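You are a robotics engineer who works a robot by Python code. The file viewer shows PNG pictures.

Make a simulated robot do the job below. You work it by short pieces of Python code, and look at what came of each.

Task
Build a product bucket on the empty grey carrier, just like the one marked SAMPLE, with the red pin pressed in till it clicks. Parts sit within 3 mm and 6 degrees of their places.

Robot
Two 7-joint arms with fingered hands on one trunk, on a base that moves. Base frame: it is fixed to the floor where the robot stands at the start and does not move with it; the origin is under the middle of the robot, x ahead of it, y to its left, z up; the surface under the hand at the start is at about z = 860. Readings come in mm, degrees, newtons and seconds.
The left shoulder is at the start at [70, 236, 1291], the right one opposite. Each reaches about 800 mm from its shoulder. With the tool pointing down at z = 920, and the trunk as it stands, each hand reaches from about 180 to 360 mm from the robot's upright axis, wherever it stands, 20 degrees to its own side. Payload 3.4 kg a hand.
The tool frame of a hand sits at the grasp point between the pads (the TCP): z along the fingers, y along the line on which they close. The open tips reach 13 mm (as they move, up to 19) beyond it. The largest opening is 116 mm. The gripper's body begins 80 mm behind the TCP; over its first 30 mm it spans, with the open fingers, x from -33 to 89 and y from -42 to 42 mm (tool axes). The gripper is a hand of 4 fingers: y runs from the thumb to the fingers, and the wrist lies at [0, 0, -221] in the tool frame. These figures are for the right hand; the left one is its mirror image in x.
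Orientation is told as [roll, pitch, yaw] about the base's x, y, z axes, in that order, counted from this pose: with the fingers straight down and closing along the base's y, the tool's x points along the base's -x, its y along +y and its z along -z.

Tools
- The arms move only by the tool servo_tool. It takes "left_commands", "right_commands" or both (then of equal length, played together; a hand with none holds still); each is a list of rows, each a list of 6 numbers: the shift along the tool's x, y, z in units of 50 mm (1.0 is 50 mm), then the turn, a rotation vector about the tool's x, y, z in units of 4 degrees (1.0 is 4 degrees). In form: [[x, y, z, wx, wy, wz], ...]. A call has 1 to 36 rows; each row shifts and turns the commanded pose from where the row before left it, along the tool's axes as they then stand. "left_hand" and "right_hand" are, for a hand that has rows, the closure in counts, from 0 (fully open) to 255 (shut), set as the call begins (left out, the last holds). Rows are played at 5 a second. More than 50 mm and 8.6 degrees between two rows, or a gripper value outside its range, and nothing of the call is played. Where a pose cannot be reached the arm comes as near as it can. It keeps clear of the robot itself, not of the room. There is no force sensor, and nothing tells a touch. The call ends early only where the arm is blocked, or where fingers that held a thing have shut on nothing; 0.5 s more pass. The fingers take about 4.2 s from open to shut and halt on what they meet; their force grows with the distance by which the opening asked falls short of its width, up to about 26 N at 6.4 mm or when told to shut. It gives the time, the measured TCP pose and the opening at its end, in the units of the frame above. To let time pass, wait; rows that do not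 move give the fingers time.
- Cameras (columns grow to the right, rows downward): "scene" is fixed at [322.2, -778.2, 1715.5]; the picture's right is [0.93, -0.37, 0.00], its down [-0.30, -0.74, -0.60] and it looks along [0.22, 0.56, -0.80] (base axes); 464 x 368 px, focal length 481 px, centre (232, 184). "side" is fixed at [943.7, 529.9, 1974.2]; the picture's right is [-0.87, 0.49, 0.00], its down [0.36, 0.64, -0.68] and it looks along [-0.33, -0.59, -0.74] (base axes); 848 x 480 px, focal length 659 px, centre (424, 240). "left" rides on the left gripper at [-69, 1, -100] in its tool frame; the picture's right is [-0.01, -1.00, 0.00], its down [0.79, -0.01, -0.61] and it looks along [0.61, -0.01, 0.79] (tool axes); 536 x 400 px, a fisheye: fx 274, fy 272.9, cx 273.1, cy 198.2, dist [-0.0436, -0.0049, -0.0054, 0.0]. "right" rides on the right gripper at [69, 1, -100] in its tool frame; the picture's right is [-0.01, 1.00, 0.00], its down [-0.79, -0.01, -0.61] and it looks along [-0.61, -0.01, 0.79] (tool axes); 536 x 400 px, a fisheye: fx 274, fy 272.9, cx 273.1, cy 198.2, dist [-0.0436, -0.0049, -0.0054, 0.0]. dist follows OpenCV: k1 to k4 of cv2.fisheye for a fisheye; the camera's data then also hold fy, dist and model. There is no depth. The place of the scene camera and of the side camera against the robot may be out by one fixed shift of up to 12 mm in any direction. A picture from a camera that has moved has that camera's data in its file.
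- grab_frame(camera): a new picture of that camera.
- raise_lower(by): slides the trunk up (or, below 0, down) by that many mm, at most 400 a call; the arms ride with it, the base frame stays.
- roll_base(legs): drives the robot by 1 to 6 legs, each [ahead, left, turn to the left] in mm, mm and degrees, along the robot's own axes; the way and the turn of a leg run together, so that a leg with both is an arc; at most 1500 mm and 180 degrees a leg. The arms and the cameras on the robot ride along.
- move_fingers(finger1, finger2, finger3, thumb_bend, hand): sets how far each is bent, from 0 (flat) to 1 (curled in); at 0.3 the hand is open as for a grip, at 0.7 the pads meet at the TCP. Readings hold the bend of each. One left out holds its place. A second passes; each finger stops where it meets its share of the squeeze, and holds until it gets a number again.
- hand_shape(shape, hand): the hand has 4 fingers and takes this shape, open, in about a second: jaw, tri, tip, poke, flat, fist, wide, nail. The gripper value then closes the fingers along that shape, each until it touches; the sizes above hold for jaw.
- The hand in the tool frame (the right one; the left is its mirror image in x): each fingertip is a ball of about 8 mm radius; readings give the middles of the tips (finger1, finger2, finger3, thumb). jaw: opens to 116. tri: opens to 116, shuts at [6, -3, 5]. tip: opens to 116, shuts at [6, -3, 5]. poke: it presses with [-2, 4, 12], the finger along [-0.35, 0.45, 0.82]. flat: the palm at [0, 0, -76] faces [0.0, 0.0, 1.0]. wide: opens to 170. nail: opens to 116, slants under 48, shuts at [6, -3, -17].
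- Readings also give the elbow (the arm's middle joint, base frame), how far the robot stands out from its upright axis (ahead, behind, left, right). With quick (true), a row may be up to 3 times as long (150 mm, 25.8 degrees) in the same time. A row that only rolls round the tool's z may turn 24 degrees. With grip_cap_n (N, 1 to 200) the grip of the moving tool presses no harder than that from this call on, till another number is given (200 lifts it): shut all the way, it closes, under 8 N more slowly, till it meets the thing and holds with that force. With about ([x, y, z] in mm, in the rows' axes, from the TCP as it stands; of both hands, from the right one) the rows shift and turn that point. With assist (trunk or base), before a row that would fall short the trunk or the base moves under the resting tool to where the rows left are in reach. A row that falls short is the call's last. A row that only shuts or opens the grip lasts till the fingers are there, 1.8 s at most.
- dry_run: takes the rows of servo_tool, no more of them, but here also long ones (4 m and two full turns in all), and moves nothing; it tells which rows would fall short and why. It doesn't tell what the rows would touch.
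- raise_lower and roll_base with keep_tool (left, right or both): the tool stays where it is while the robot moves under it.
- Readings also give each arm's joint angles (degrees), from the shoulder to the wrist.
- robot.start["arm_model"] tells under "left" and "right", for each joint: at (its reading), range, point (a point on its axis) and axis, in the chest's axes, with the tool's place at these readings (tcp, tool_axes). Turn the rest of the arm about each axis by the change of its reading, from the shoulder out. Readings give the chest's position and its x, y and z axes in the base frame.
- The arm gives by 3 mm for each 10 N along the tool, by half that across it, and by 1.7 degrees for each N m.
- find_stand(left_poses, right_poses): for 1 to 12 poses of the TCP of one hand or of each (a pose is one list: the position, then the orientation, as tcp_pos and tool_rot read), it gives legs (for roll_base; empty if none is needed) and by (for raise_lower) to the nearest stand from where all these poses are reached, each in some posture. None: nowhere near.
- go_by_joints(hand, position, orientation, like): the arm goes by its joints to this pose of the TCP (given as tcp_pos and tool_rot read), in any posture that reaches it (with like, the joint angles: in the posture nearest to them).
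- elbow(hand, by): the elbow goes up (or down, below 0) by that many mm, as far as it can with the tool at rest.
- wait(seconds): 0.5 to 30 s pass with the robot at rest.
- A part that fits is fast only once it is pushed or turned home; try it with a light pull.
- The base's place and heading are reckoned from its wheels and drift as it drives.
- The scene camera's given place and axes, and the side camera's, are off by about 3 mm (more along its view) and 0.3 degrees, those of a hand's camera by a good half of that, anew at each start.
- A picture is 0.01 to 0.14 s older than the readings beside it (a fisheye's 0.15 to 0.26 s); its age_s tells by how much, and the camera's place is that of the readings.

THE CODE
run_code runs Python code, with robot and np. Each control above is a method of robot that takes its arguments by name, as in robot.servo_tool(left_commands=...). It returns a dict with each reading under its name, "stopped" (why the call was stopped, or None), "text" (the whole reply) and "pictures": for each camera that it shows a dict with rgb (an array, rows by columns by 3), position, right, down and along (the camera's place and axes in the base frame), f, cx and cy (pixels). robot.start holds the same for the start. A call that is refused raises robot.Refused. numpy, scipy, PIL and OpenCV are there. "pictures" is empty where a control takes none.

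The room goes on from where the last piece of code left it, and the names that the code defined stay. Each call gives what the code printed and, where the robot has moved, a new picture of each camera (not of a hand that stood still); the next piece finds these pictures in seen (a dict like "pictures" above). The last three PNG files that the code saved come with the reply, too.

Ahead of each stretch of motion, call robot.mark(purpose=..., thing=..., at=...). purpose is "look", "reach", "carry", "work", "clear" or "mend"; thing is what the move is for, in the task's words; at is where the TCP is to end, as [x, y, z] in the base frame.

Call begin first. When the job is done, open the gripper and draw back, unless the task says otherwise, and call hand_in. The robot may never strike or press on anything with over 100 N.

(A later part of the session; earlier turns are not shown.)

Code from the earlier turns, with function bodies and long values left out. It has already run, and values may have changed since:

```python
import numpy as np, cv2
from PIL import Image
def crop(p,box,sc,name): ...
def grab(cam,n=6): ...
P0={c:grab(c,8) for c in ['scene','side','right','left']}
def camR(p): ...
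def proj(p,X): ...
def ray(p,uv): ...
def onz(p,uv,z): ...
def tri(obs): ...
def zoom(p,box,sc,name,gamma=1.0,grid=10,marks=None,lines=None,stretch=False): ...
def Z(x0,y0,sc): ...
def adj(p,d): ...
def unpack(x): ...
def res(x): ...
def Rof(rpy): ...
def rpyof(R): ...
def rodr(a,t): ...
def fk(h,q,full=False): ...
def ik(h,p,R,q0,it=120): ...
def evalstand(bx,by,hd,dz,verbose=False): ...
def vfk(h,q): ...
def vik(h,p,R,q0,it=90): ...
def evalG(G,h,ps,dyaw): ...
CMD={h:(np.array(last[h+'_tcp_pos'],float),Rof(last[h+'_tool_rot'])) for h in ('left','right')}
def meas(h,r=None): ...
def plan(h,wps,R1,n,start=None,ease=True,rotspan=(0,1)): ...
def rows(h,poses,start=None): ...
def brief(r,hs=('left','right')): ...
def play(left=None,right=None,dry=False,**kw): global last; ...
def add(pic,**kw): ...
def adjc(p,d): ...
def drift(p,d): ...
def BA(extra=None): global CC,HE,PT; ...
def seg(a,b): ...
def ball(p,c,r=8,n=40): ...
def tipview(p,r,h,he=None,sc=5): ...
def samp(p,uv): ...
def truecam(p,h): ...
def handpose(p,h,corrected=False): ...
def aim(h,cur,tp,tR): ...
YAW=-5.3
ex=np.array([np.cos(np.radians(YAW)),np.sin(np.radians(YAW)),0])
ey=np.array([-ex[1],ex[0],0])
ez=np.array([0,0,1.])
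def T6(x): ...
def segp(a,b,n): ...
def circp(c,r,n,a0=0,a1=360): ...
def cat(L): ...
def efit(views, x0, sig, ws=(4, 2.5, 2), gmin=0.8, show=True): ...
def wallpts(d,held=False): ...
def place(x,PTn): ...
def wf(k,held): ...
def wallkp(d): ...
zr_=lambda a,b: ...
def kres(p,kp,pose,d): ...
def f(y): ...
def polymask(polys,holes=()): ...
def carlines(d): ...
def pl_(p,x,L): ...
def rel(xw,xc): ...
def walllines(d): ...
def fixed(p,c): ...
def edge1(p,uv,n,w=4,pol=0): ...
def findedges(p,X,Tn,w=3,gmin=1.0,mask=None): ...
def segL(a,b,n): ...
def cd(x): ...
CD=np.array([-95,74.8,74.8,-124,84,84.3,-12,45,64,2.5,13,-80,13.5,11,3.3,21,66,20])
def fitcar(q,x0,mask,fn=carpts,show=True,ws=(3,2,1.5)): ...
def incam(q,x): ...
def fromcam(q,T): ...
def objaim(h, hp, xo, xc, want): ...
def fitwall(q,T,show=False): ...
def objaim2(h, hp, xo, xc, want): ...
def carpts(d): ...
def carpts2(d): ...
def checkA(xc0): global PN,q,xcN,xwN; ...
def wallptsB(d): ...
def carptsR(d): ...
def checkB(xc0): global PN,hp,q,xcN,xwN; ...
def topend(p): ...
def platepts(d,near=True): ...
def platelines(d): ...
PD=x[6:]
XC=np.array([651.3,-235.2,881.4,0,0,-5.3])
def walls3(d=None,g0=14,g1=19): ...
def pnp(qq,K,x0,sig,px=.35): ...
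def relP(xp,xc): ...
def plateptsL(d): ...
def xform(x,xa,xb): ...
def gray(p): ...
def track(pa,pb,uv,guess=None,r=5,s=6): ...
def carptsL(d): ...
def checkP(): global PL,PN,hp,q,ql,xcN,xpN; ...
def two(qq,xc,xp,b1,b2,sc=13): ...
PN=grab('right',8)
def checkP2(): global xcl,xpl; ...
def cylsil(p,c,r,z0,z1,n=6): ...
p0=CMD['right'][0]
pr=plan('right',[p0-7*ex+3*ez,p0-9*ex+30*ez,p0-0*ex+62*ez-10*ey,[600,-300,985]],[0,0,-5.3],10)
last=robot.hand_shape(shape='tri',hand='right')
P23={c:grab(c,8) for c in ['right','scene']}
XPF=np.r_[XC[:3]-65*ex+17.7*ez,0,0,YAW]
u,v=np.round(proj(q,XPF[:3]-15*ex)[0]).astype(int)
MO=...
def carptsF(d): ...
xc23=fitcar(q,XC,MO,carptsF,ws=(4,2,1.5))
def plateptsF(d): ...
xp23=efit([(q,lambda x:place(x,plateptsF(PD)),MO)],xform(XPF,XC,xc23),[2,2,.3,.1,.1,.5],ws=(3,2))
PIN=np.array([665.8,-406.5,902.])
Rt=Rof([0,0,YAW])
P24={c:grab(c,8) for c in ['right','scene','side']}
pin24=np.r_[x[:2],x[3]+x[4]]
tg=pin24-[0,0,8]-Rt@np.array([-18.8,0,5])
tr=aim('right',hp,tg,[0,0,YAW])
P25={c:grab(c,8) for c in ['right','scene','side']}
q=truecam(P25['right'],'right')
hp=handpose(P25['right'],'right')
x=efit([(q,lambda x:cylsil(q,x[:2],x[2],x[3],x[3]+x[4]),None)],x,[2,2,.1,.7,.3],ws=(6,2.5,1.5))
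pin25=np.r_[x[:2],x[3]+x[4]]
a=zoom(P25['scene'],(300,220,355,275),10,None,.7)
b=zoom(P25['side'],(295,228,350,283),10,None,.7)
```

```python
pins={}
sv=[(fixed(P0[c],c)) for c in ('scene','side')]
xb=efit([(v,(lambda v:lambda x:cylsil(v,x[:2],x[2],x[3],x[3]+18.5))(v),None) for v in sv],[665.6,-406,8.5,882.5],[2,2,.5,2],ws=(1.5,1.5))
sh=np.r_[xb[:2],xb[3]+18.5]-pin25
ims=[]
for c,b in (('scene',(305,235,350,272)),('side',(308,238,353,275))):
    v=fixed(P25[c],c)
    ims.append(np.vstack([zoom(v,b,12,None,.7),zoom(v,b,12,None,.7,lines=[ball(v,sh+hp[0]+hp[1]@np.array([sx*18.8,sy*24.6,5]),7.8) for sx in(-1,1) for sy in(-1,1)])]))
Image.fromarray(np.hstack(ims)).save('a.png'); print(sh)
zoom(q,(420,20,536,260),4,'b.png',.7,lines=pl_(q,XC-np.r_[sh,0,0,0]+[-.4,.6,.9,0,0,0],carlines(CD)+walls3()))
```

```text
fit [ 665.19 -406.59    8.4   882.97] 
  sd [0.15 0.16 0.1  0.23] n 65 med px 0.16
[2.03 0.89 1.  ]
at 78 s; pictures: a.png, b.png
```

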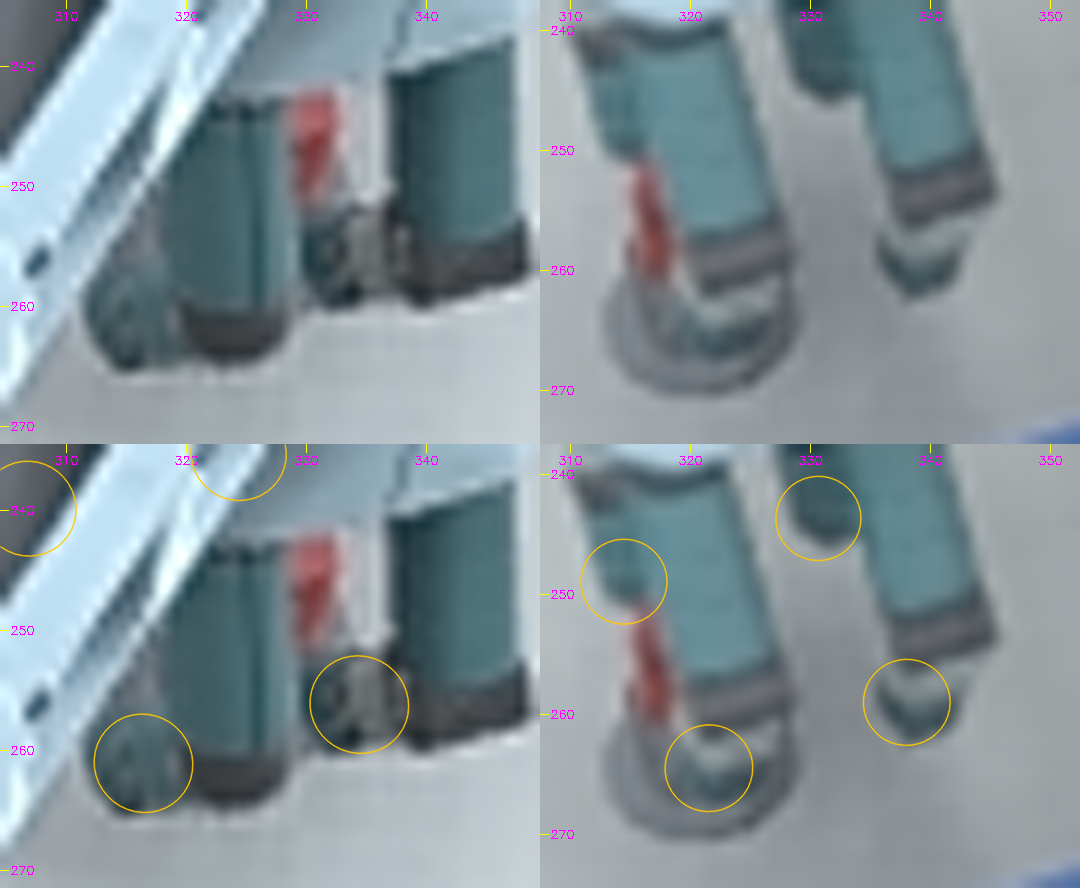

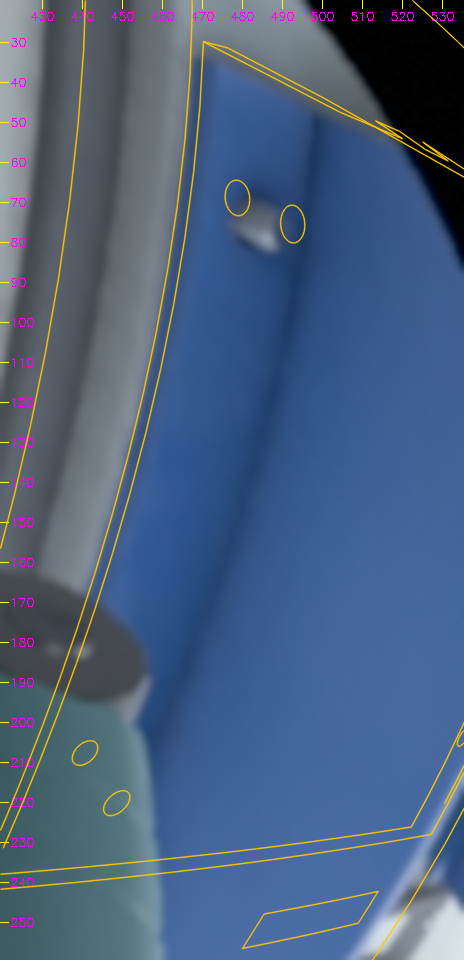

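```python
play(right=plan('right',[CMD['right'][0]-2.1*ex-.3*ey+.5*ez],None,1))
P26=grab('right',8); q=truecam(P26,'right'); hp=handpose(P26,'right'); print(hp[0])
x26=efit([(q,lambda x:cylsil(q,x[:2],x[2],x[3],x[3]+x[4]),None)],x,[2,2,.1,.3,.1],ws=(6,2.5,1.5))
t=hp[1].T@(np.r_[x26[:2],x26[3]+x26[4]]-hp[0]); print('pin top in tool',t)
if abs(t[0]+17.2)<1.0 and abs(t[1])<1.3:
    last=robot.move_fingers(finger2=0.7,finger3=0.7,hand='right'); brief(last,['right'])
P27=grab('right',8); q=truecam(P27,'right'); hp=handpose(P27,'right'); print(hp[0])
a=zoom(P26,(215,130,325,245),5,None,.7);b=zoom(P27,(215,130,325,245),5,None,.7); Image.fromarray(np.hstack([a,b])).save('a.png')
```

```text
t 78.1 stopped None chest [137.0, -194.8, 1291.5]
right [646.8, -406.4, 895.4] [-0.2, 0.2, -5.7] cmd [ 648.8 -407.2  894.9] [-0.1  0.1 -5.7] w 34.1 q [52.3, 26.8, -62.6, 73.9, -124.0, 88.1, 130.0] elbow [382.7, -555.9, 1144.4]
   tips [[18.7, 24.5, 5.6], [-19.2, 23.7, 4.8], [-19.3, -24.8, 5.7], [18.4, -25.4, 3.6]] [0.58, 0.59, 0.59, 0.58]
[ 647.78 -406.26  896.97]
fit [ 663.97 -407.71    8.5   882.16   18.62] 
  sd [0.29 0.07 0.06 0.37 0.2 ] n 21 med px 0.40
pin top in tool [-16.25   0.14  -3.86]
t 79.2 stopped None chest [136.9, -194.7, 1291.5]
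right [647.5, -406.0, 896.5] [-0.2, 0.2, -5.7] cmd [ 648.8 -407.2  894.9] [-0.1  0.1 -5.7] w 35.1 q [52.3, 26.8, -62.6, 74.1, -124.0, 88.2, 130.0] elbow [382.7, -555.9, 1144.4]
   tips [[18.7, 24.5, 5.6], [-19.4, 14.0, 7.3], [-18.9, -15.7, 7.3], [18.4, -25.4, 3.6]] [0.58, 0.65, 0.65, 0.58]
[ 645.24 -404.8   897.97]
at 79 s; pictures: scene, side, a.png
```

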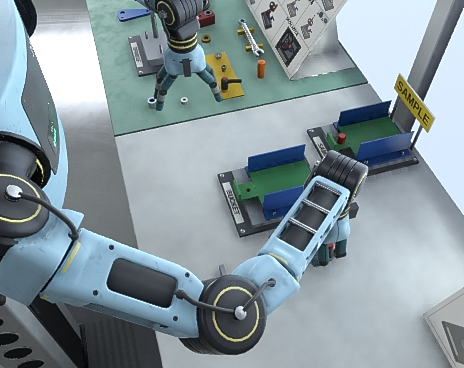

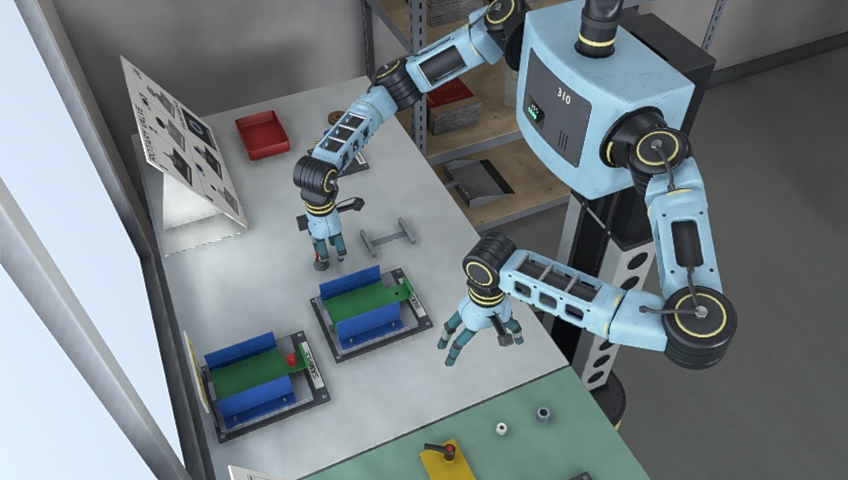

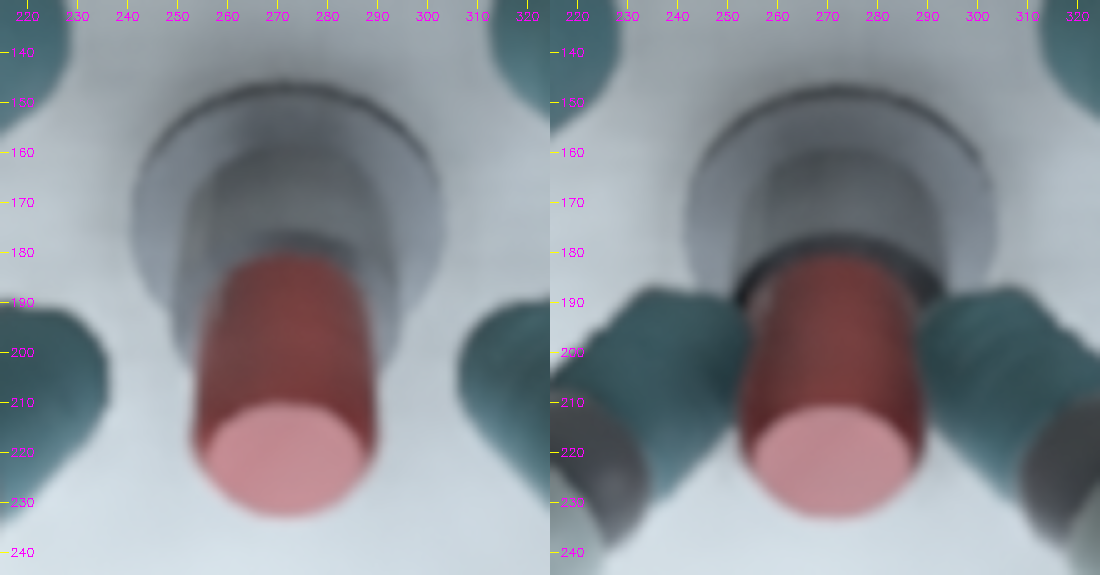

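```python
p0=CMD['right'][0]; OFF=np.array([2.6,-1.8,-1.8])
cf=lambda s,l,z:XC[:3]*[1,1,0]+(s-18.3)*ex+l*ey+[0,0,z]+OFF
pr=plan('right',[p0+12*ez,p0+26*ez,cf(5,-163,955),cf(-48,-135,960),cf(-80,-78,958),cf(-81,-25,952),cf(-80,0,945)],[0,0,-5.5],20)
for a,b in pr: print(a,round((a-OFF-XC[:3])@ex+18.3),round((a-OFF-XC[:3])@ey))
r=play(right=pr,dry=True)
if 'every row is in reach' in r['text']:
    robot.mark(purpose="carry",thing="red pin into the plate's hole",at=[555,-228,916])
    play(right=pr)
    P28={c:grab(c,8) for c in ['right','left','scene','side']}
    q=truecam(P28['right'],'right'); hp=handpose(P28['right'],'right'); print(hp[0],rpyof(hp[1])); ql=truecam(P28['left'],'left')
    zoom(q,(205,125,335,250),8,'a.png',.7); zoom(ql,(305,265,380,335),14,'b.png',.7)
```

```text
[ 648.82 -407.16  898.59] 29 -170
[ 648.82 -407.16  905.42] 29 -170
[ 648.82 -407.16  915.21] 29 -170
[ 647.92 -406.85  926.74] 28 -170
[ 640.72 -404.23  940.7 ] 21 -168
[ 628.92 -399.55  951.85] 8 -164
[ 615.88 -393.4   955.  ] -5 -159
[ 598.96 -384.09  956.95] -23 -152
[ 582.33 -372.3   958.04] -40 -141
[ 570.43 -358.78  958.15] -54 -129
[ 559.84 -341.97  957.74] -66 -113
[ 551.86 -323.49  957.05] -75 -96
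[ 548.82 -305.59  956.2 ] -80 -78
[ 549.41 -288.76  954.97] -81 -61
[ 550.71 -272.86  953.21] -81 -45
[ 552.11 -258.78  951.2 ] -81 -31
[ 553.33 -247.08  949.04] -81 -19
[ 554.53 -237.9   946.49] -81 -10
[ 555.49 -231.42  944.39] -80 -4
[ 556.02 -227.92  943.2 ] -80 0
every row is in reach
right fingertips at the last pose, as now bent (base frame): [[537.0, -200.0, 939.0], [574.0, -214.0, 937.0], [571.0, -243.0, 937.0], [533.0, -250.0, 940.0]]
{'right_commands': (np.float64(20.4), np.float64(0.0))}
t 83.7 stopped None chest [136.9, -193.9, 1291.5]
right [553.9, -225.9, 944.1] [0.1, 0.1, -5.7] cmd [ 556.  -227.9  943.2] [ 0.   0.  -5.5] w 35.1 q [51.0, 12.0, -68.5, 92.2, -128.3, 100.6, 159.4] elbow [396.6, -489.0, 1128.3]
   tips [[18.7, 24.5, 5.6], [-19.4, 14.0, 7.3], [-18.9, -15.7, 7.3], [18.4, -25.4, 3.6]] [0.58, 0.65, 0.65, 0.58]
[ 552.59 -227.18  945.39] [ 0.11  0.07 -5.67]
at 84 s; pictures: scene, right, side, a.png, b.png
```

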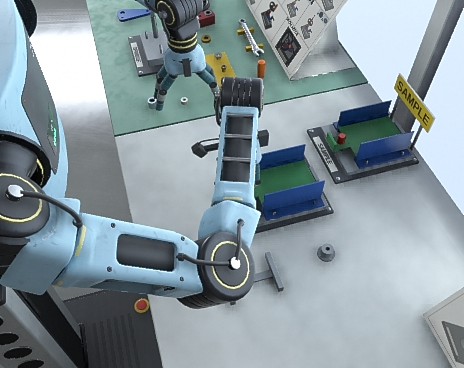

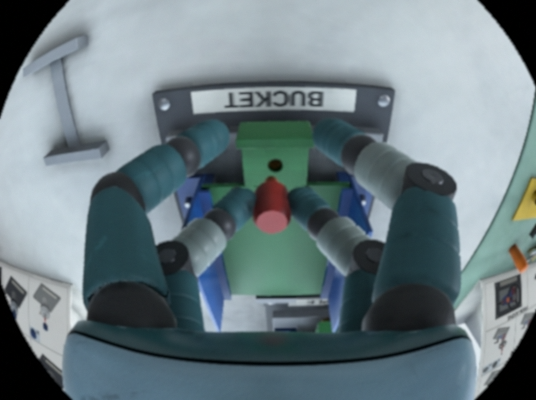

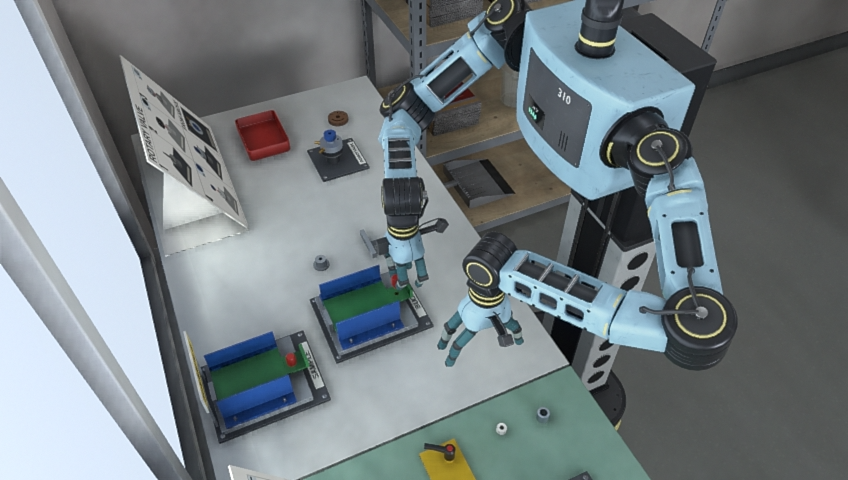

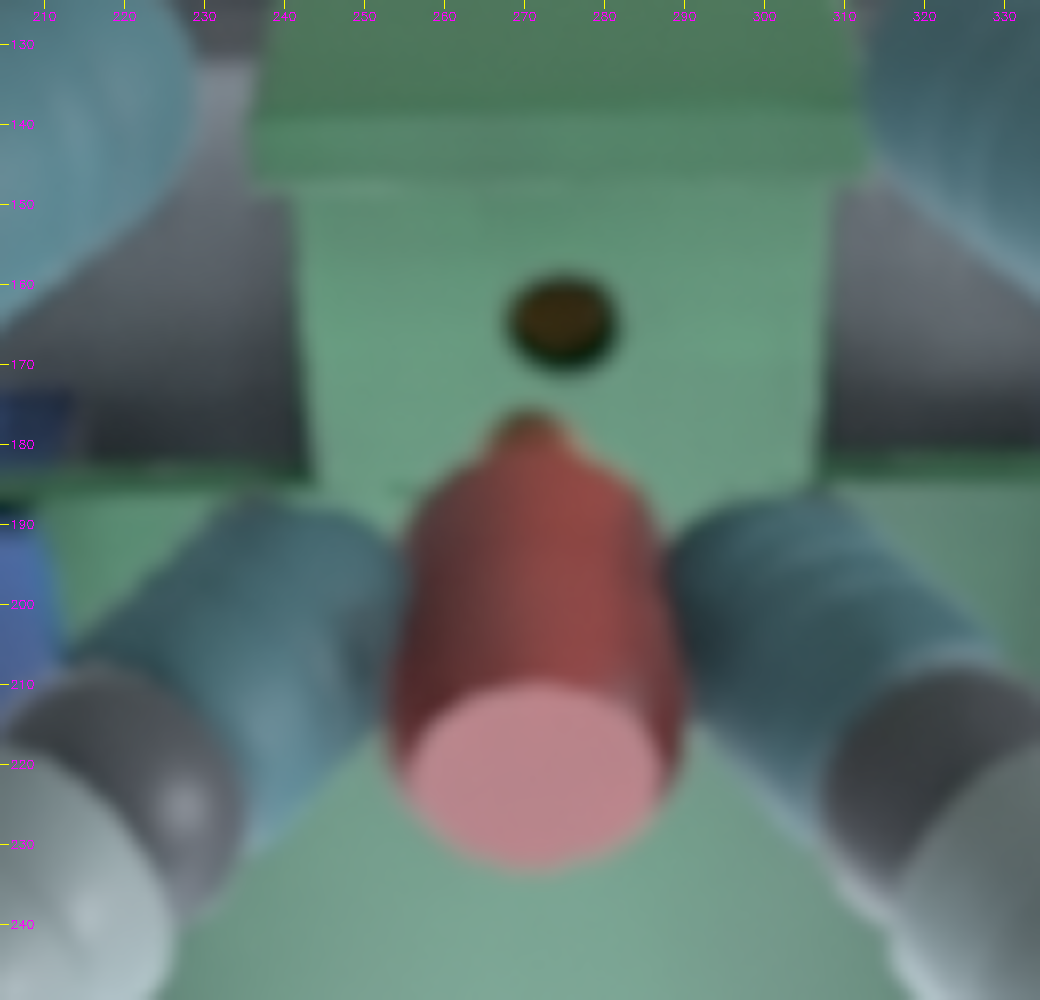

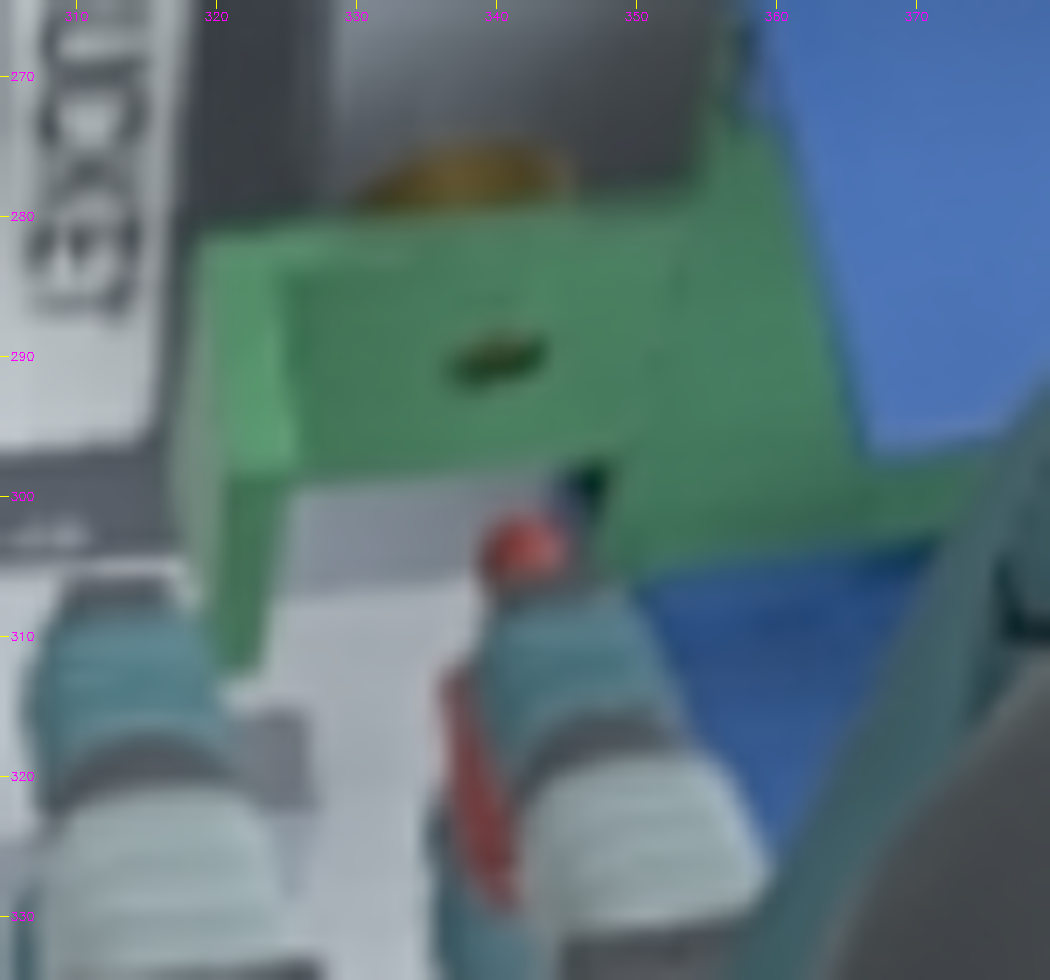

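```python
HOLE=XC[:3]-80*ex+17.7*ez
def anchor(p,uv,X):
    o,d=ray(p,uv); e=(X-o)-d*((X-o)@d); return adj(p,np.r_[e,0,0,0])
def pinoff(q,ql,hr,hl,tr_,tl_):
    a=anchor(q,hr,HOLE); b=anchor(ql,hl,HOLE); X,e=tri([(a,np.array(tr_)),(b,np.array(tl_))]); d=X-HOLE
    print('tip centre rel hole',round(d@ex,2),round(d@ey,2),round(d[2],2),e); return np.array([d@ex,d@ey,d[2]]),a,X
d,a_,Xt=pinoff(q,ql,(275.0,165.1),(340.1,290.2),(270.9,182.3),(342.2,304.2))
h_=handpose(a_,'right',True); print('tip in tool',h_[1].T@(Xt-h_[0]))
print(track(P27,P28['right'],(271,222),r=12))
```

```text
tip centre rel hole -0.21 -2.43 19.65 [array([-0.05,  0.52]), array([-0.16, -0.07])]
tip in tool [-19.93  -0.53  25.99]
(array([272.75, 220.12]), np.float32(0.7786976))
at 84 s; pictures: none, as the robot has not moved
```

```python
p0=CMD['right'][0]; dd=-.4*ex+2.1*ey
play(right=plan('right',[p0+dd-6*ez,p0+dd-13.5*ez],None,4))
P29={c:grab(c,8) for c in ['right','left']}
q=truecam(P29['right'],'right'); hp=handpose(P29['right'],'right'); print(hp[0],rpyof(hp[1])); ql=truecam(P29['left'],'left')
a=zoom(q,(250,155,295,200),12,None,.6); b=zoom(ql,(318,270,363,315),12,None,.6); Image.fromarray(np.hstack([a,b])).save('a.png')
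```

```text
t 84.9 stopped None chest [136.9, -194.0, 1291.5]
right [553.5, -224.2, 929.8] [0.1, 0.1, -5.7] cmd [ 555.8 -225.8  929.7] [ 0.   0.  -5.5] w 35.1 q [50.2, 11.5, -69.6, 90.4, -129.3, 98.6, 158.9] elbow [395.0, -487.9, 1126.8]
   tips [[18.7, 24.5, 5.6], [-19.4, 14.0, 7.3], [-18.9, -15.7, 7.3], [18.4, -25.4, 3.6]] [0.58, 0.65, 0.65, 0.58]
[ 552.07 -225.08  929.5 ] [ 0.14 -0.03 -5.62]
at 85 s; pictures: scene, right, side, a.png
```

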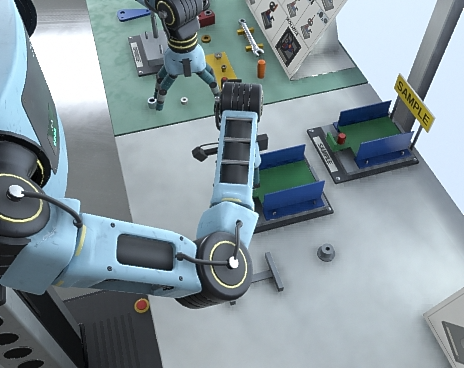

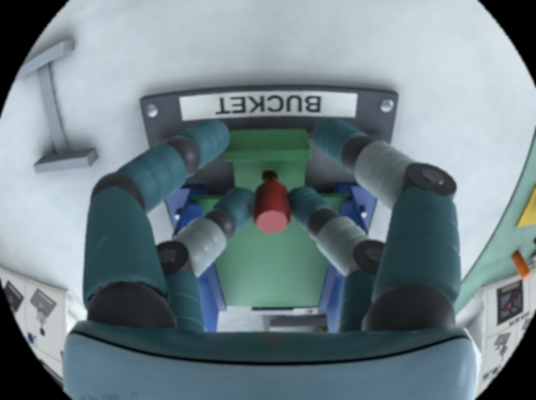

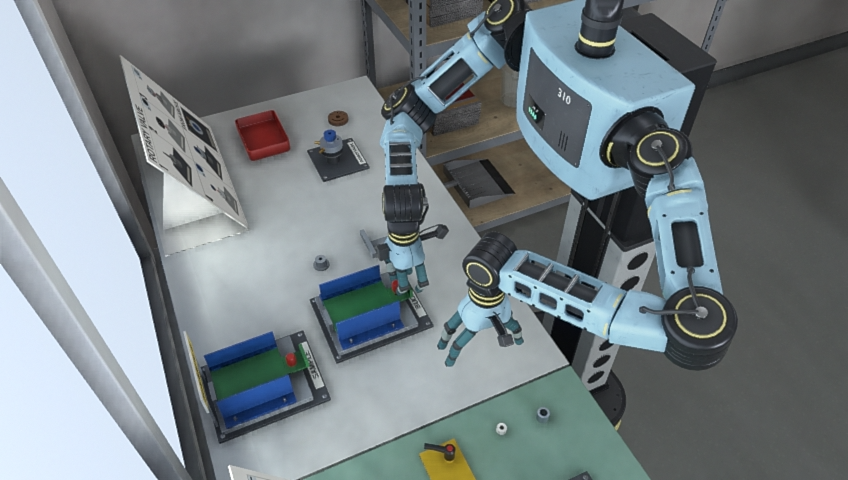

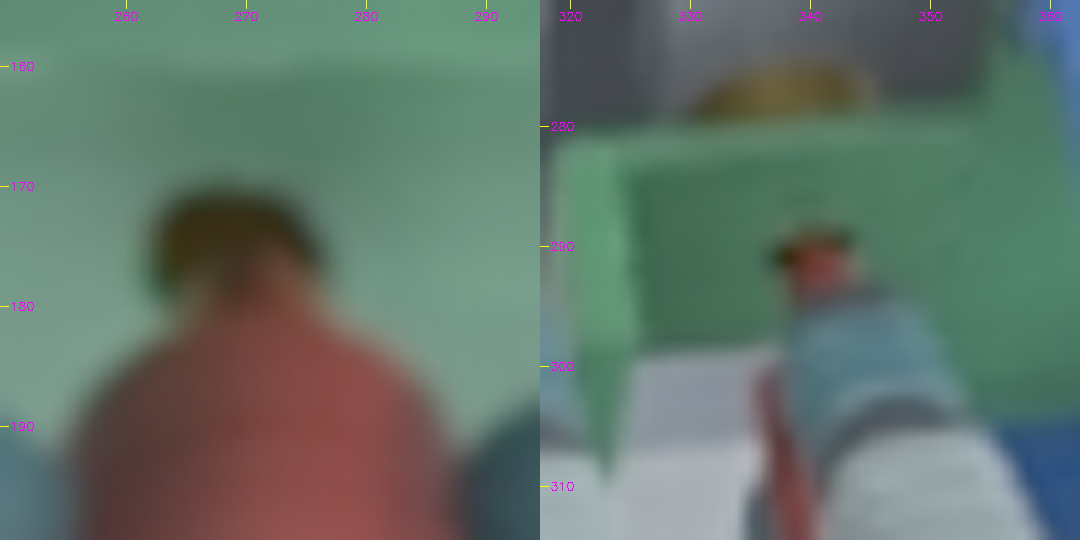

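```python
d,a_,Xt=pinoff(q,ql,(269.1,176.3),(340.0,290.1),(270.9,182.3),(341.1,292.2))
p0=CMD['right'][0]; dd=(-.5-d[0])*ex+(-.25-d[1])*ey; print(dd)
play(right=plan('right',[p0+dd-1*ez,p0+dd-8.5*ez],None,5))
def lookpin():
    global PN,q,hp,ql
    PN={c:grab(c,8) for c in ['right','left','side','scene']}
    q=truecam(PN['right'],'right'); hp=handpose(PN['right'],'right'); print(hp[0],rpyof(hp[1])); ql=truecam(PN['left'],'left')
    a=zoom(q,(225,150,315,240),6,None,.6); b=zoom(ql,(318,270,363,315),12,None,.6); Image.fromarray(np.hstack([a,b])).save('a.png')
lookpin(); print(track(P29['right'],PN['right'],(271,222),r=12))
```

```text
tip centre rel hole 0.9 1.07 4.23 [array([ 0.1 , -0.55]), array([0.21, 0.14])]
[-1.52 -1.18 -0.  ]
t 86.4 stopped None chest [137.2, -194.2, 1292.0]
right [552.4, -224.3, 923.7] [0.1, -0.2, -5.7] cmd [ 554.3 -227.   921.2] [ 0.   0.  -5.5] w 35.1 q [49.6, 11.8, -70.0, 90.4, -129.9, 97.8, 158.9] elbow [390.9, -489.5, 1120.9]
   tips [[18.7, 24.5, 5.6], [-19.4, 14.0, 7.3], [-18.9, -15.7, 7.3], [18.4, -25.4, 3.6]] [0.58, 0.65, 0.65, 0.58]
[ 549.94 -225.93  924.96] [ 0.09 -0.08 -5.67]
(array([271.38, 221.  ]), np.float32(0.98684466))
at 86 s; pictures: scene, right, side, a.png
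```

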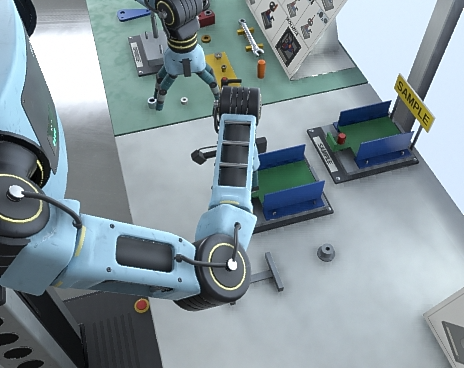

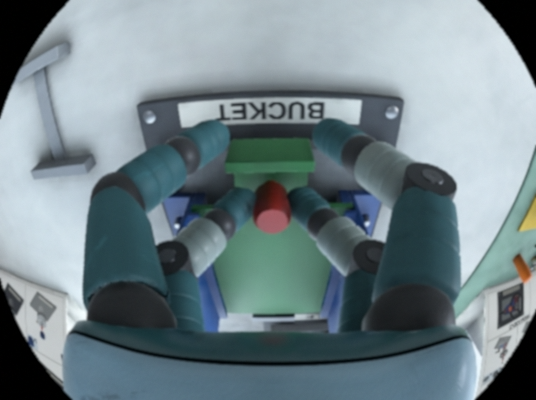

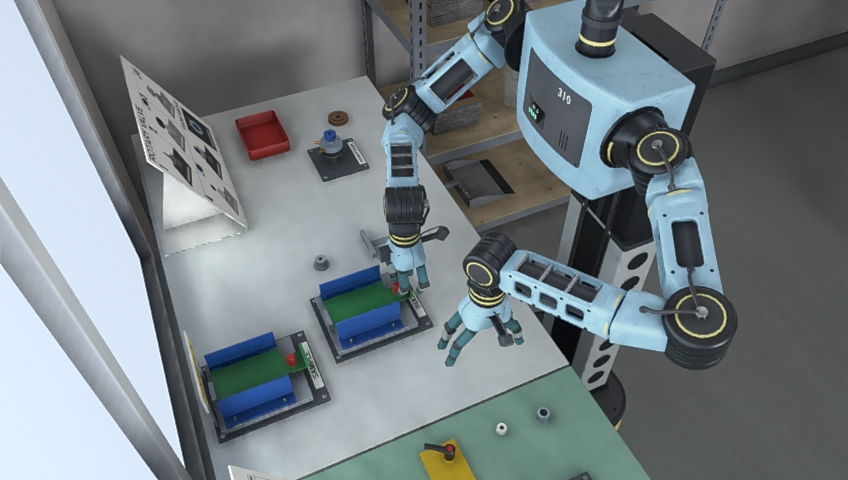

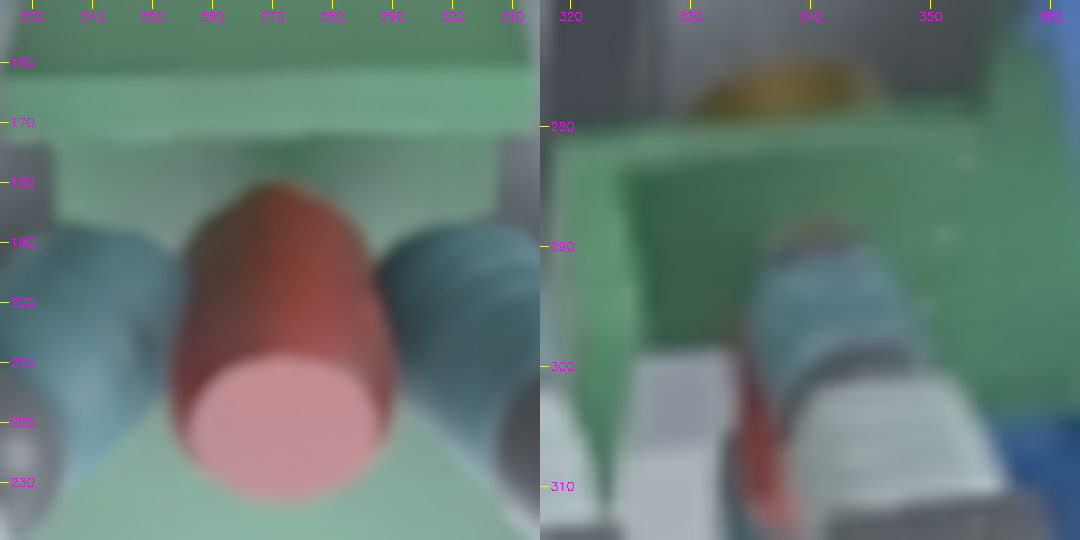

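```python
P30=PN
MN=polymask([[(232,116),(232,150),(190,185),(200,215),(225,186),(320,186),(345,212),(352,180),(311,150),(311,114),(345,114),(470,170),(480,400),(60,400),(80,180),(195,116)]])
def carptsG(d):
    xf,xr,hw,bxf,bxr,bhw,bz=d[:7]
    return cat([segL([-100,-bhw,bz],[bxf+3,-bhw,bz],10),segL([bxf+3,bhw,bz],[-100,bhw,bz],10),
      segL([-122.4,52,-11.7],[-122.4,-52,-11.7],20),segL([-105.6,-36,-11.7],[-105.6,36,-11.7],20),segL([-120,-55.5,-11.7],[-108,-55.5,-11.7],6),segL([-108,55.5,-11.7],[-120,55.5,-11.7],6)])
def plateptsG(d):
    l,w,tw,hx,hr,t0,t1,th,tk=d
    return cat([segp([l,-36,0],[l,36,0],14),segp([t0,-17,-3.7],[t0,17,-3.7],10),segp([t0,tw,4],[t0,tw,th-1],5),segp([t0,-tw,4],[t0,-tw,th-1],5),segp([-16,tw,0],[-8,tw,0],4),segp([-16,-tw,0],[-8,-tw,0],4),segp([t0,-17,th],[t0,17,th],10)])
PD[7]=21.5
for pp in (P28,P29,P30):
    qq=truecam(pp['right'],'right'); h_=handpose(pp['right'],'right')
    xc=fitcar(qq,XC,MN,carptsG,ws=(5,3,1.5)); xp=efit([(qq,lambda x:place(x,plateptsG(PD)),None)],xform(XPF,XC,xc),[2,2,1.5,.1,.1,.3],ws=(3,2),show=False); relP(xp,xc)
    Pc,Rc=T6(xc); print('tip centre (if unslipped) in carrier',Rc.T@(h_[0]+h_[1]@[-19.9,-.53,26]-Pc))
zoom(qq,(130,85,410,330),4,'a.png',.7,marks=np.vstack([proj(qq,place(xc,carptsG(CD))[0]),proj(qq,place(xp,plateptsG(PD))[0])]))
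Image.fromarray(np.hstack([zoom(p,(246,165,298,240),7,None,.6) for p in (P28['right'],P29['right'],P30['right'])])).save('b.png')
```

```text
fit [ 652.35 -235.09  881.15   -0.1     0.04   -5.27] 
  sd [0.06 0.18 0.31 0.15 0.15 0.09] n 72 med px 0.11
lead [65.79 -0.13 18.27] shoulder [-64.21   0.45  18.44] hole [-79.45   0.52  18.46] rot [-0.01  0.07 -0.25]
tip centre (if unslipped) in carrier [-80.22  -1.97  38.16]
fit [ 650.84 -236.26  879.38   -0.06    0.02   -5.17] 
  sd [0.06 0.19 0.3  0.13 0.15 0.1 ] n 65 med px 0.13
lead [65.95  0.97 18.25] shoulder [-64.05   0.41  17.97] hole [-79.29   0.34  17.94] rot [ 0.05 -0.12  0.25]
tip centre (if unslipped) in carrier [-79.48   1.59  24.1 ]
fit [ 650.93 -236.59  881.78   -0.06    0.06   -5.27] 
  sd [0.06 0.17 0.32 0.12 0.16 0.09] n 65 med px 0.12
lead [66.37  0.16 18.02] shoulder [-63.63   0.27  17.28] hole [-78.87   0.28  17.19] rot [-0.01 -0.33 -0.05]
tip centre (if unslipped) in carrier [-81.63   0.7   17.11]
at 86 s; pictures: a.png, b.png
```

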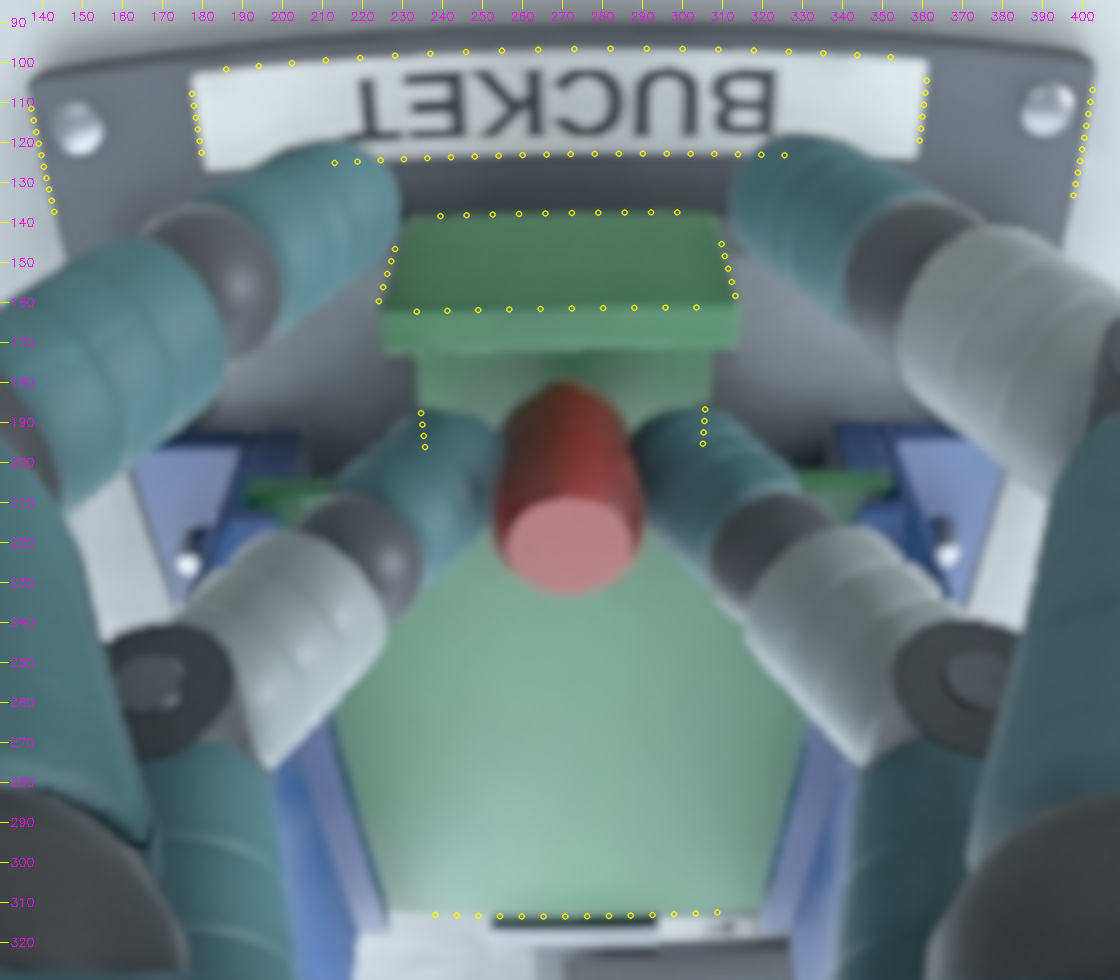

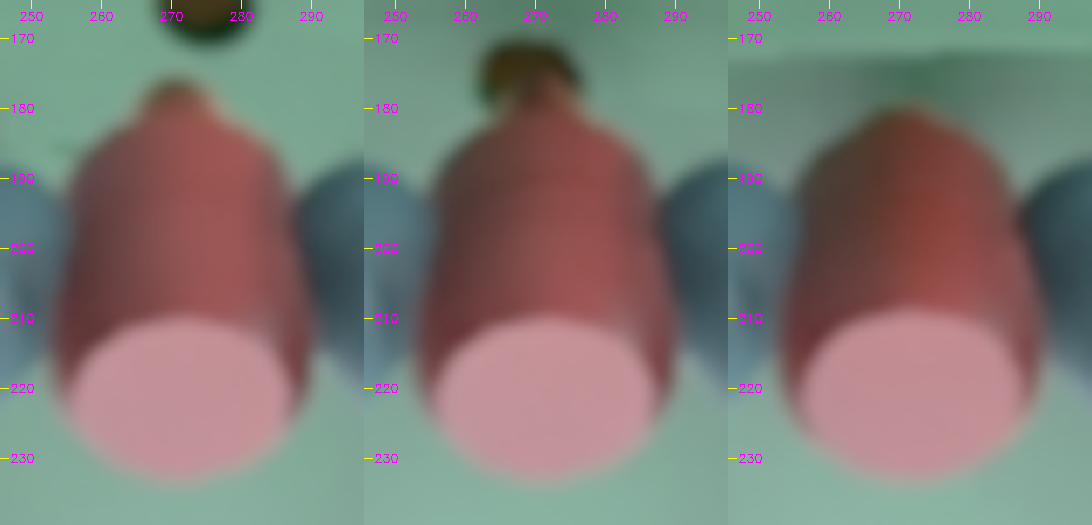

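```python
def handincar(pp,show=False):
    qq=truecam(pp,'right'); h_=handpose(pp,'right'); xc=fitcar(qq,XC,MN,carptsG,ws=(5,3,1.5),show=show); Pc,Rc=T6(xc)
    g=Rc.T@(h_[0]+h_[1]@[-18.8,0,7.3]-Pc); print('pinch point in carrier',g,'(carrier',xc[:3],')'); return g,xc
handincar(P30['right'])
p0=CMD['right'][0]; dd=2.0*ex-.6*ey
play(right=plan('right',[p0+dd*.6-1.5*ez,p0+dd-6.5*ez],None,4))
lookpin(); print(track(P29['right'],PN['right'],(271,222),r=12)); g,xc=handincar(PN['right'])
```

```text
pinch point in carrier [-82.78   1.19  35.81] (carrier [ 650.93 -236.59  881.78] )
t 87.6 stopped None chest [136.5, -195.2, 1290.4]
right [554.2, -225.5, 917.8] [0.2, -0.3, -5.7] cmd [ 556.2 -227.8  914.7] [ 0.   0.  -5.5] w 35.1 q [49.4, 11.8, -70.3, 89.3, -130.2, 96.8, 158.2] elbow [395.5, -486.4, 1120.5]
   tips [[18.7, 24.5, 5.6], [-19.4, 14.0, 7.3], [-18.9, -15.7, 7.3], [18.4, -25.4, 3.6]] [0.58, 0.65, 0.65, 0.58]
[ 552.83 -225.53  920.29] [ 0.28 -0.11 -5.6 ]
(array([271.25, 224.12]), np.float32(0.9901723))
pinch point in carrier [-80.56   0.68  30.94] (carrier [ 651.67 -235.41  881.99] )
at 88 s; pictures: scene, right, side, a.png
```

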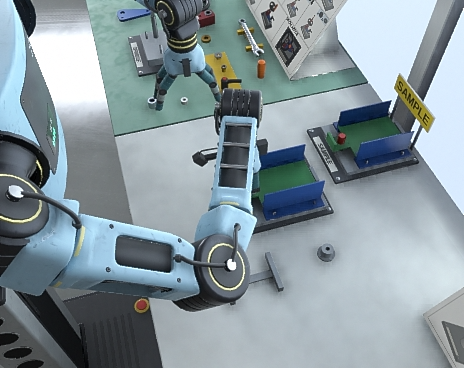

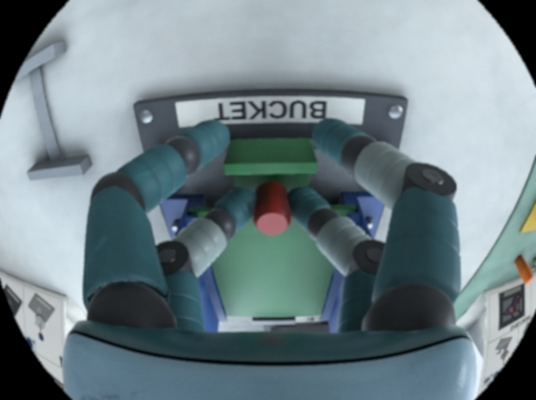

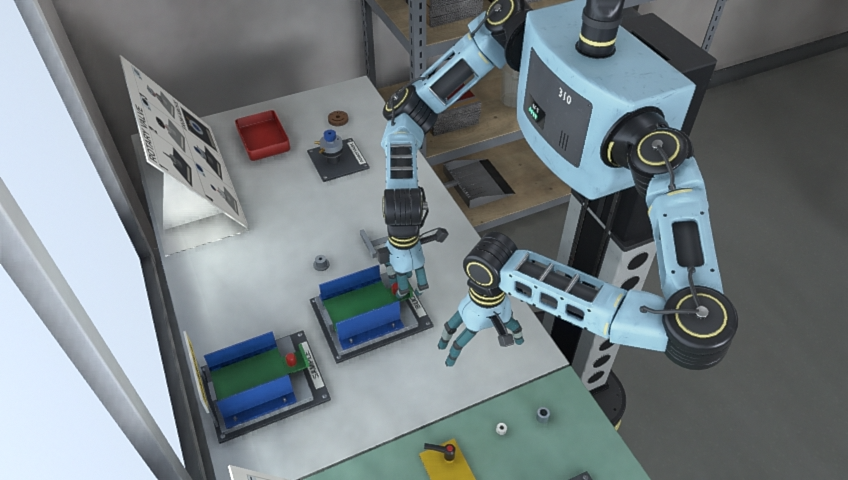

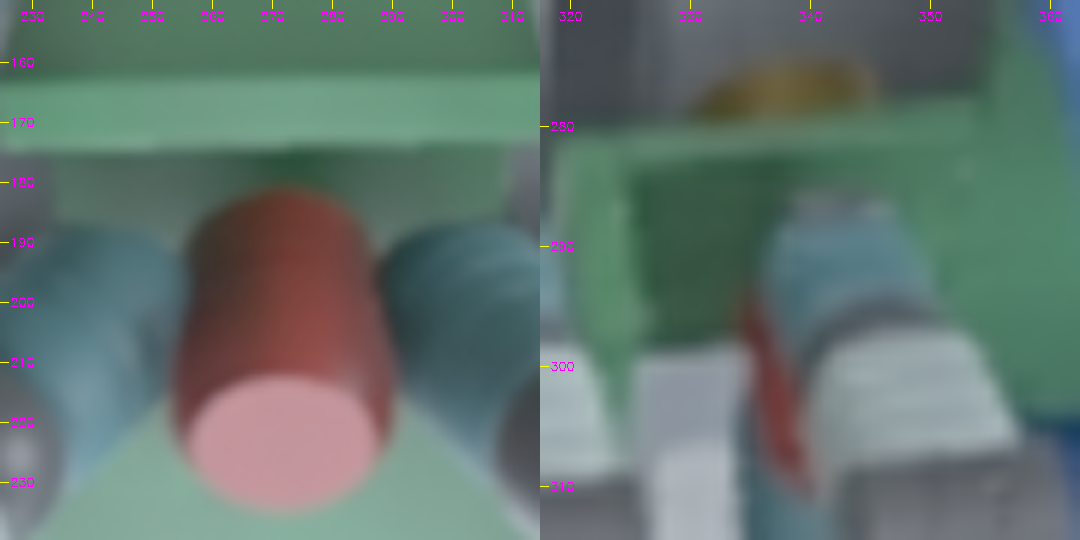

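```python
P31=PN
robot.mark(purpose="work",thing="press the red pin in till it clicks",at=[556,-228,910])
p0=CMD['right'][0]
play(right=plan('right',[p0-.4*ey-5*ez],None,3))
lookpin(); print(track(P29['right'],PN['right'],(271,222),(271,226),r=12,s=8)); g,xc=handincar(PN['right'])
```

```text
t 88.6 stopped None chest [136.1, -195.2, 1290.4]
right [554.1, -226.9, 913.3] [0.2, -0.4, -5.7] cmd [ 556.2 -228.2  909.7] [ 0.   0.  -5.5] w 35.1 q [49.1, 11.9, -70.5, 89.2, -130.6, 96.2, 158.1] elbow [390.3, -487.3, 1118.7]
   tips [[18.7, 24.5, 5.6], [-19.4, 14.0, 7.3], [-18.7, -13.8, 7.3], [18.4, -25.4, 3.6]] [0.58, 0.65, 0.65, 0.58]
[ 552.69 -225.53  915.01] [ 0.33 -0.38 -5.63]
(array([271.38, 227.38]), np.float32(0.99375176))
pinch point in carrier [-80.97   0.48  27.33] (carrier [ 652.   -235.27  880.41] )
at 89 s; pictures: scene, right, side, a.png
```

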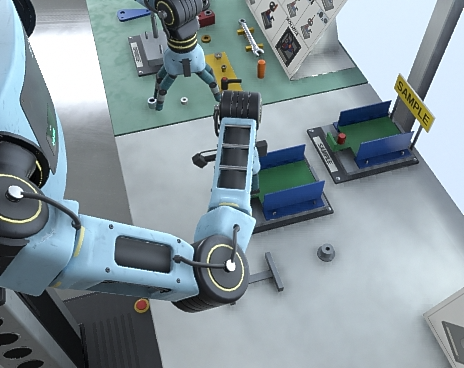

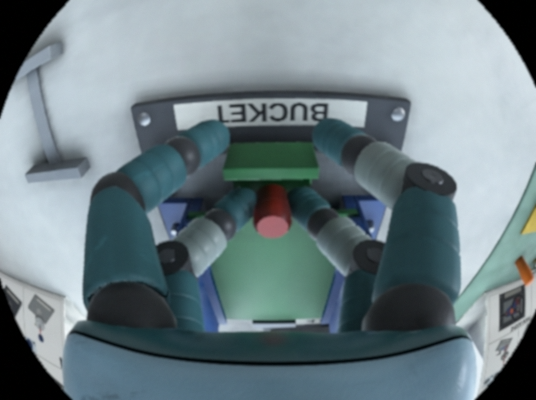

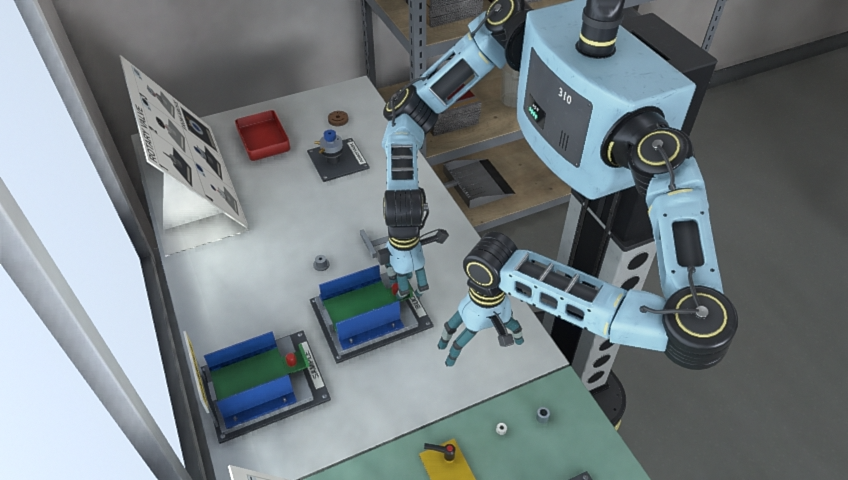

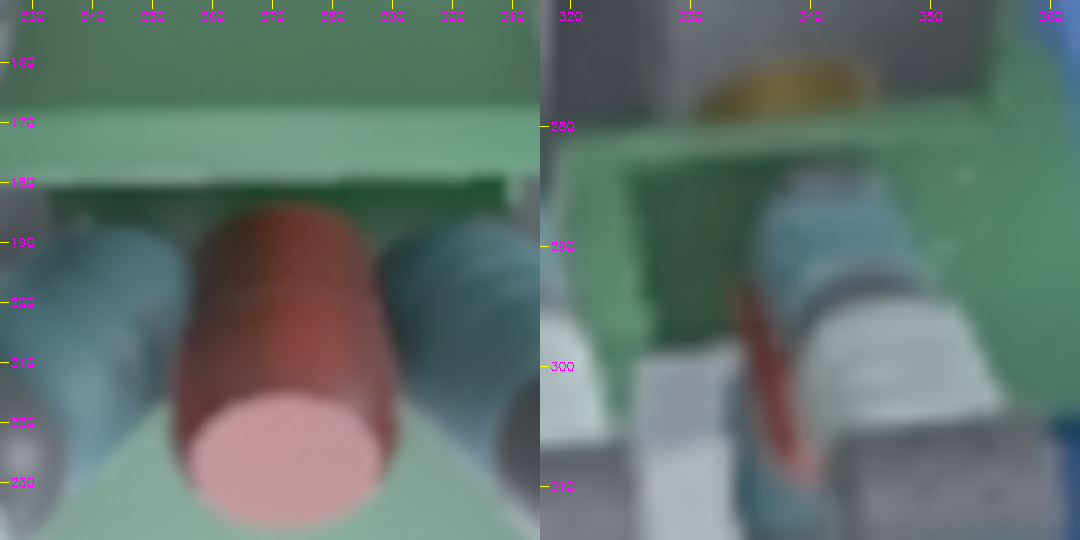

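```python
P32=PN
last=robot.move_fingers(finger2=0.6,finger3=0.6,hand='right'); brief(last,['right'])
p0=CMD['right'][0]
play(right=plan('right',[p0+31*ez+.5*ex],None,4))
lookpin(); g,xc=handincar(PN['right']); P33=PN
def pinfit(PN):
    v=[fixed(PN['side'],'side')]
    ql_=anchor(truecam(PN['left'],'left'),np.array((340.1,290.2))+track(P28['left'],PN['left'],(315,235),r=16)[0]-[315,235],HOLE+.7*ex+.3*ey)
    return ql_
ql_=pinfit(PN); B=XC[:3]-80*ex
def pinlines(p,c,z0,z1,r=8.4):
    cl=lambda z:proj(p,np.vstack([circp([c[0],c[1],z],r,24)[0]]*2)[:25]); return [cl(z0),cl(z1)]
a=zoom(ql_,(322,272,362,317),13,None,.6); b=zoom(ql_,(322,272,362,317),13,None,.6,lines=pinlines(ql_,B,HOLE[2],HOLE[2]+18.5)); Image.fromarray(np.hstack([a,b])).save('b.png')
a=zoom(PN['side'],(378,268,418,308),13,None,.7); b=zoom(PN['side'],(272,339,312,379),13,None,.7); Image.fromarray(np.hstack([a,b])).save('c.png')
```

```text
t 90.0 stopped None chest [136.8, -195.6, 1291.4]
right [554.5, -227.0, 910.4] [0.2, 0.0, -5.7] cmd [ 556.2 -228.2  909.7] [ 0.   0.  -5.5] w 35.1 q [48.9, 11.9, -70.7, 88.8, -130.6, 96.0, 157.9] elbow [389.3, -485.7, 1117.5]
   tips [[18.7, 24.5, 5.6], [-19.2, 25.0, 8.3], [-18.9, -21.4, 6.2], [18.4, -25.4, 3.6]] [0.58, 0.58, 0.6, 0.58]
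t 91.4 stopped None chest [137.0, -195.8, 1291.4]
right [554.9, -227.3, 941.8] [0.2, 0.0, -5.7] cmd [ 556.7 -228.2  940.7] [ 0.   0.  -5.5] w 35.1 q [51.0, 12.0, -68.7, 91.7, -128.4, 100.1, 159.2] elbow [395.2, -487.5, 1127.4]
   tips [[18.7, 24.5, 5.6], [-19.1, 22.8, 5.5], [-18.7, -23.2, 5.1], [18.4, -25.4, 3.6]] [0.58, 0.6, 0.6, 0.58]
[ 553.33 -226.92  941.93] [ 0.25  0.12 -5.66]
pinch point in carrier [-79.57  -0.04  53.58] (carrier [ 651.2  -236.08  880.93] )
at 91 s; pictures: scene, right, side, a.png, b.png, c.png
```

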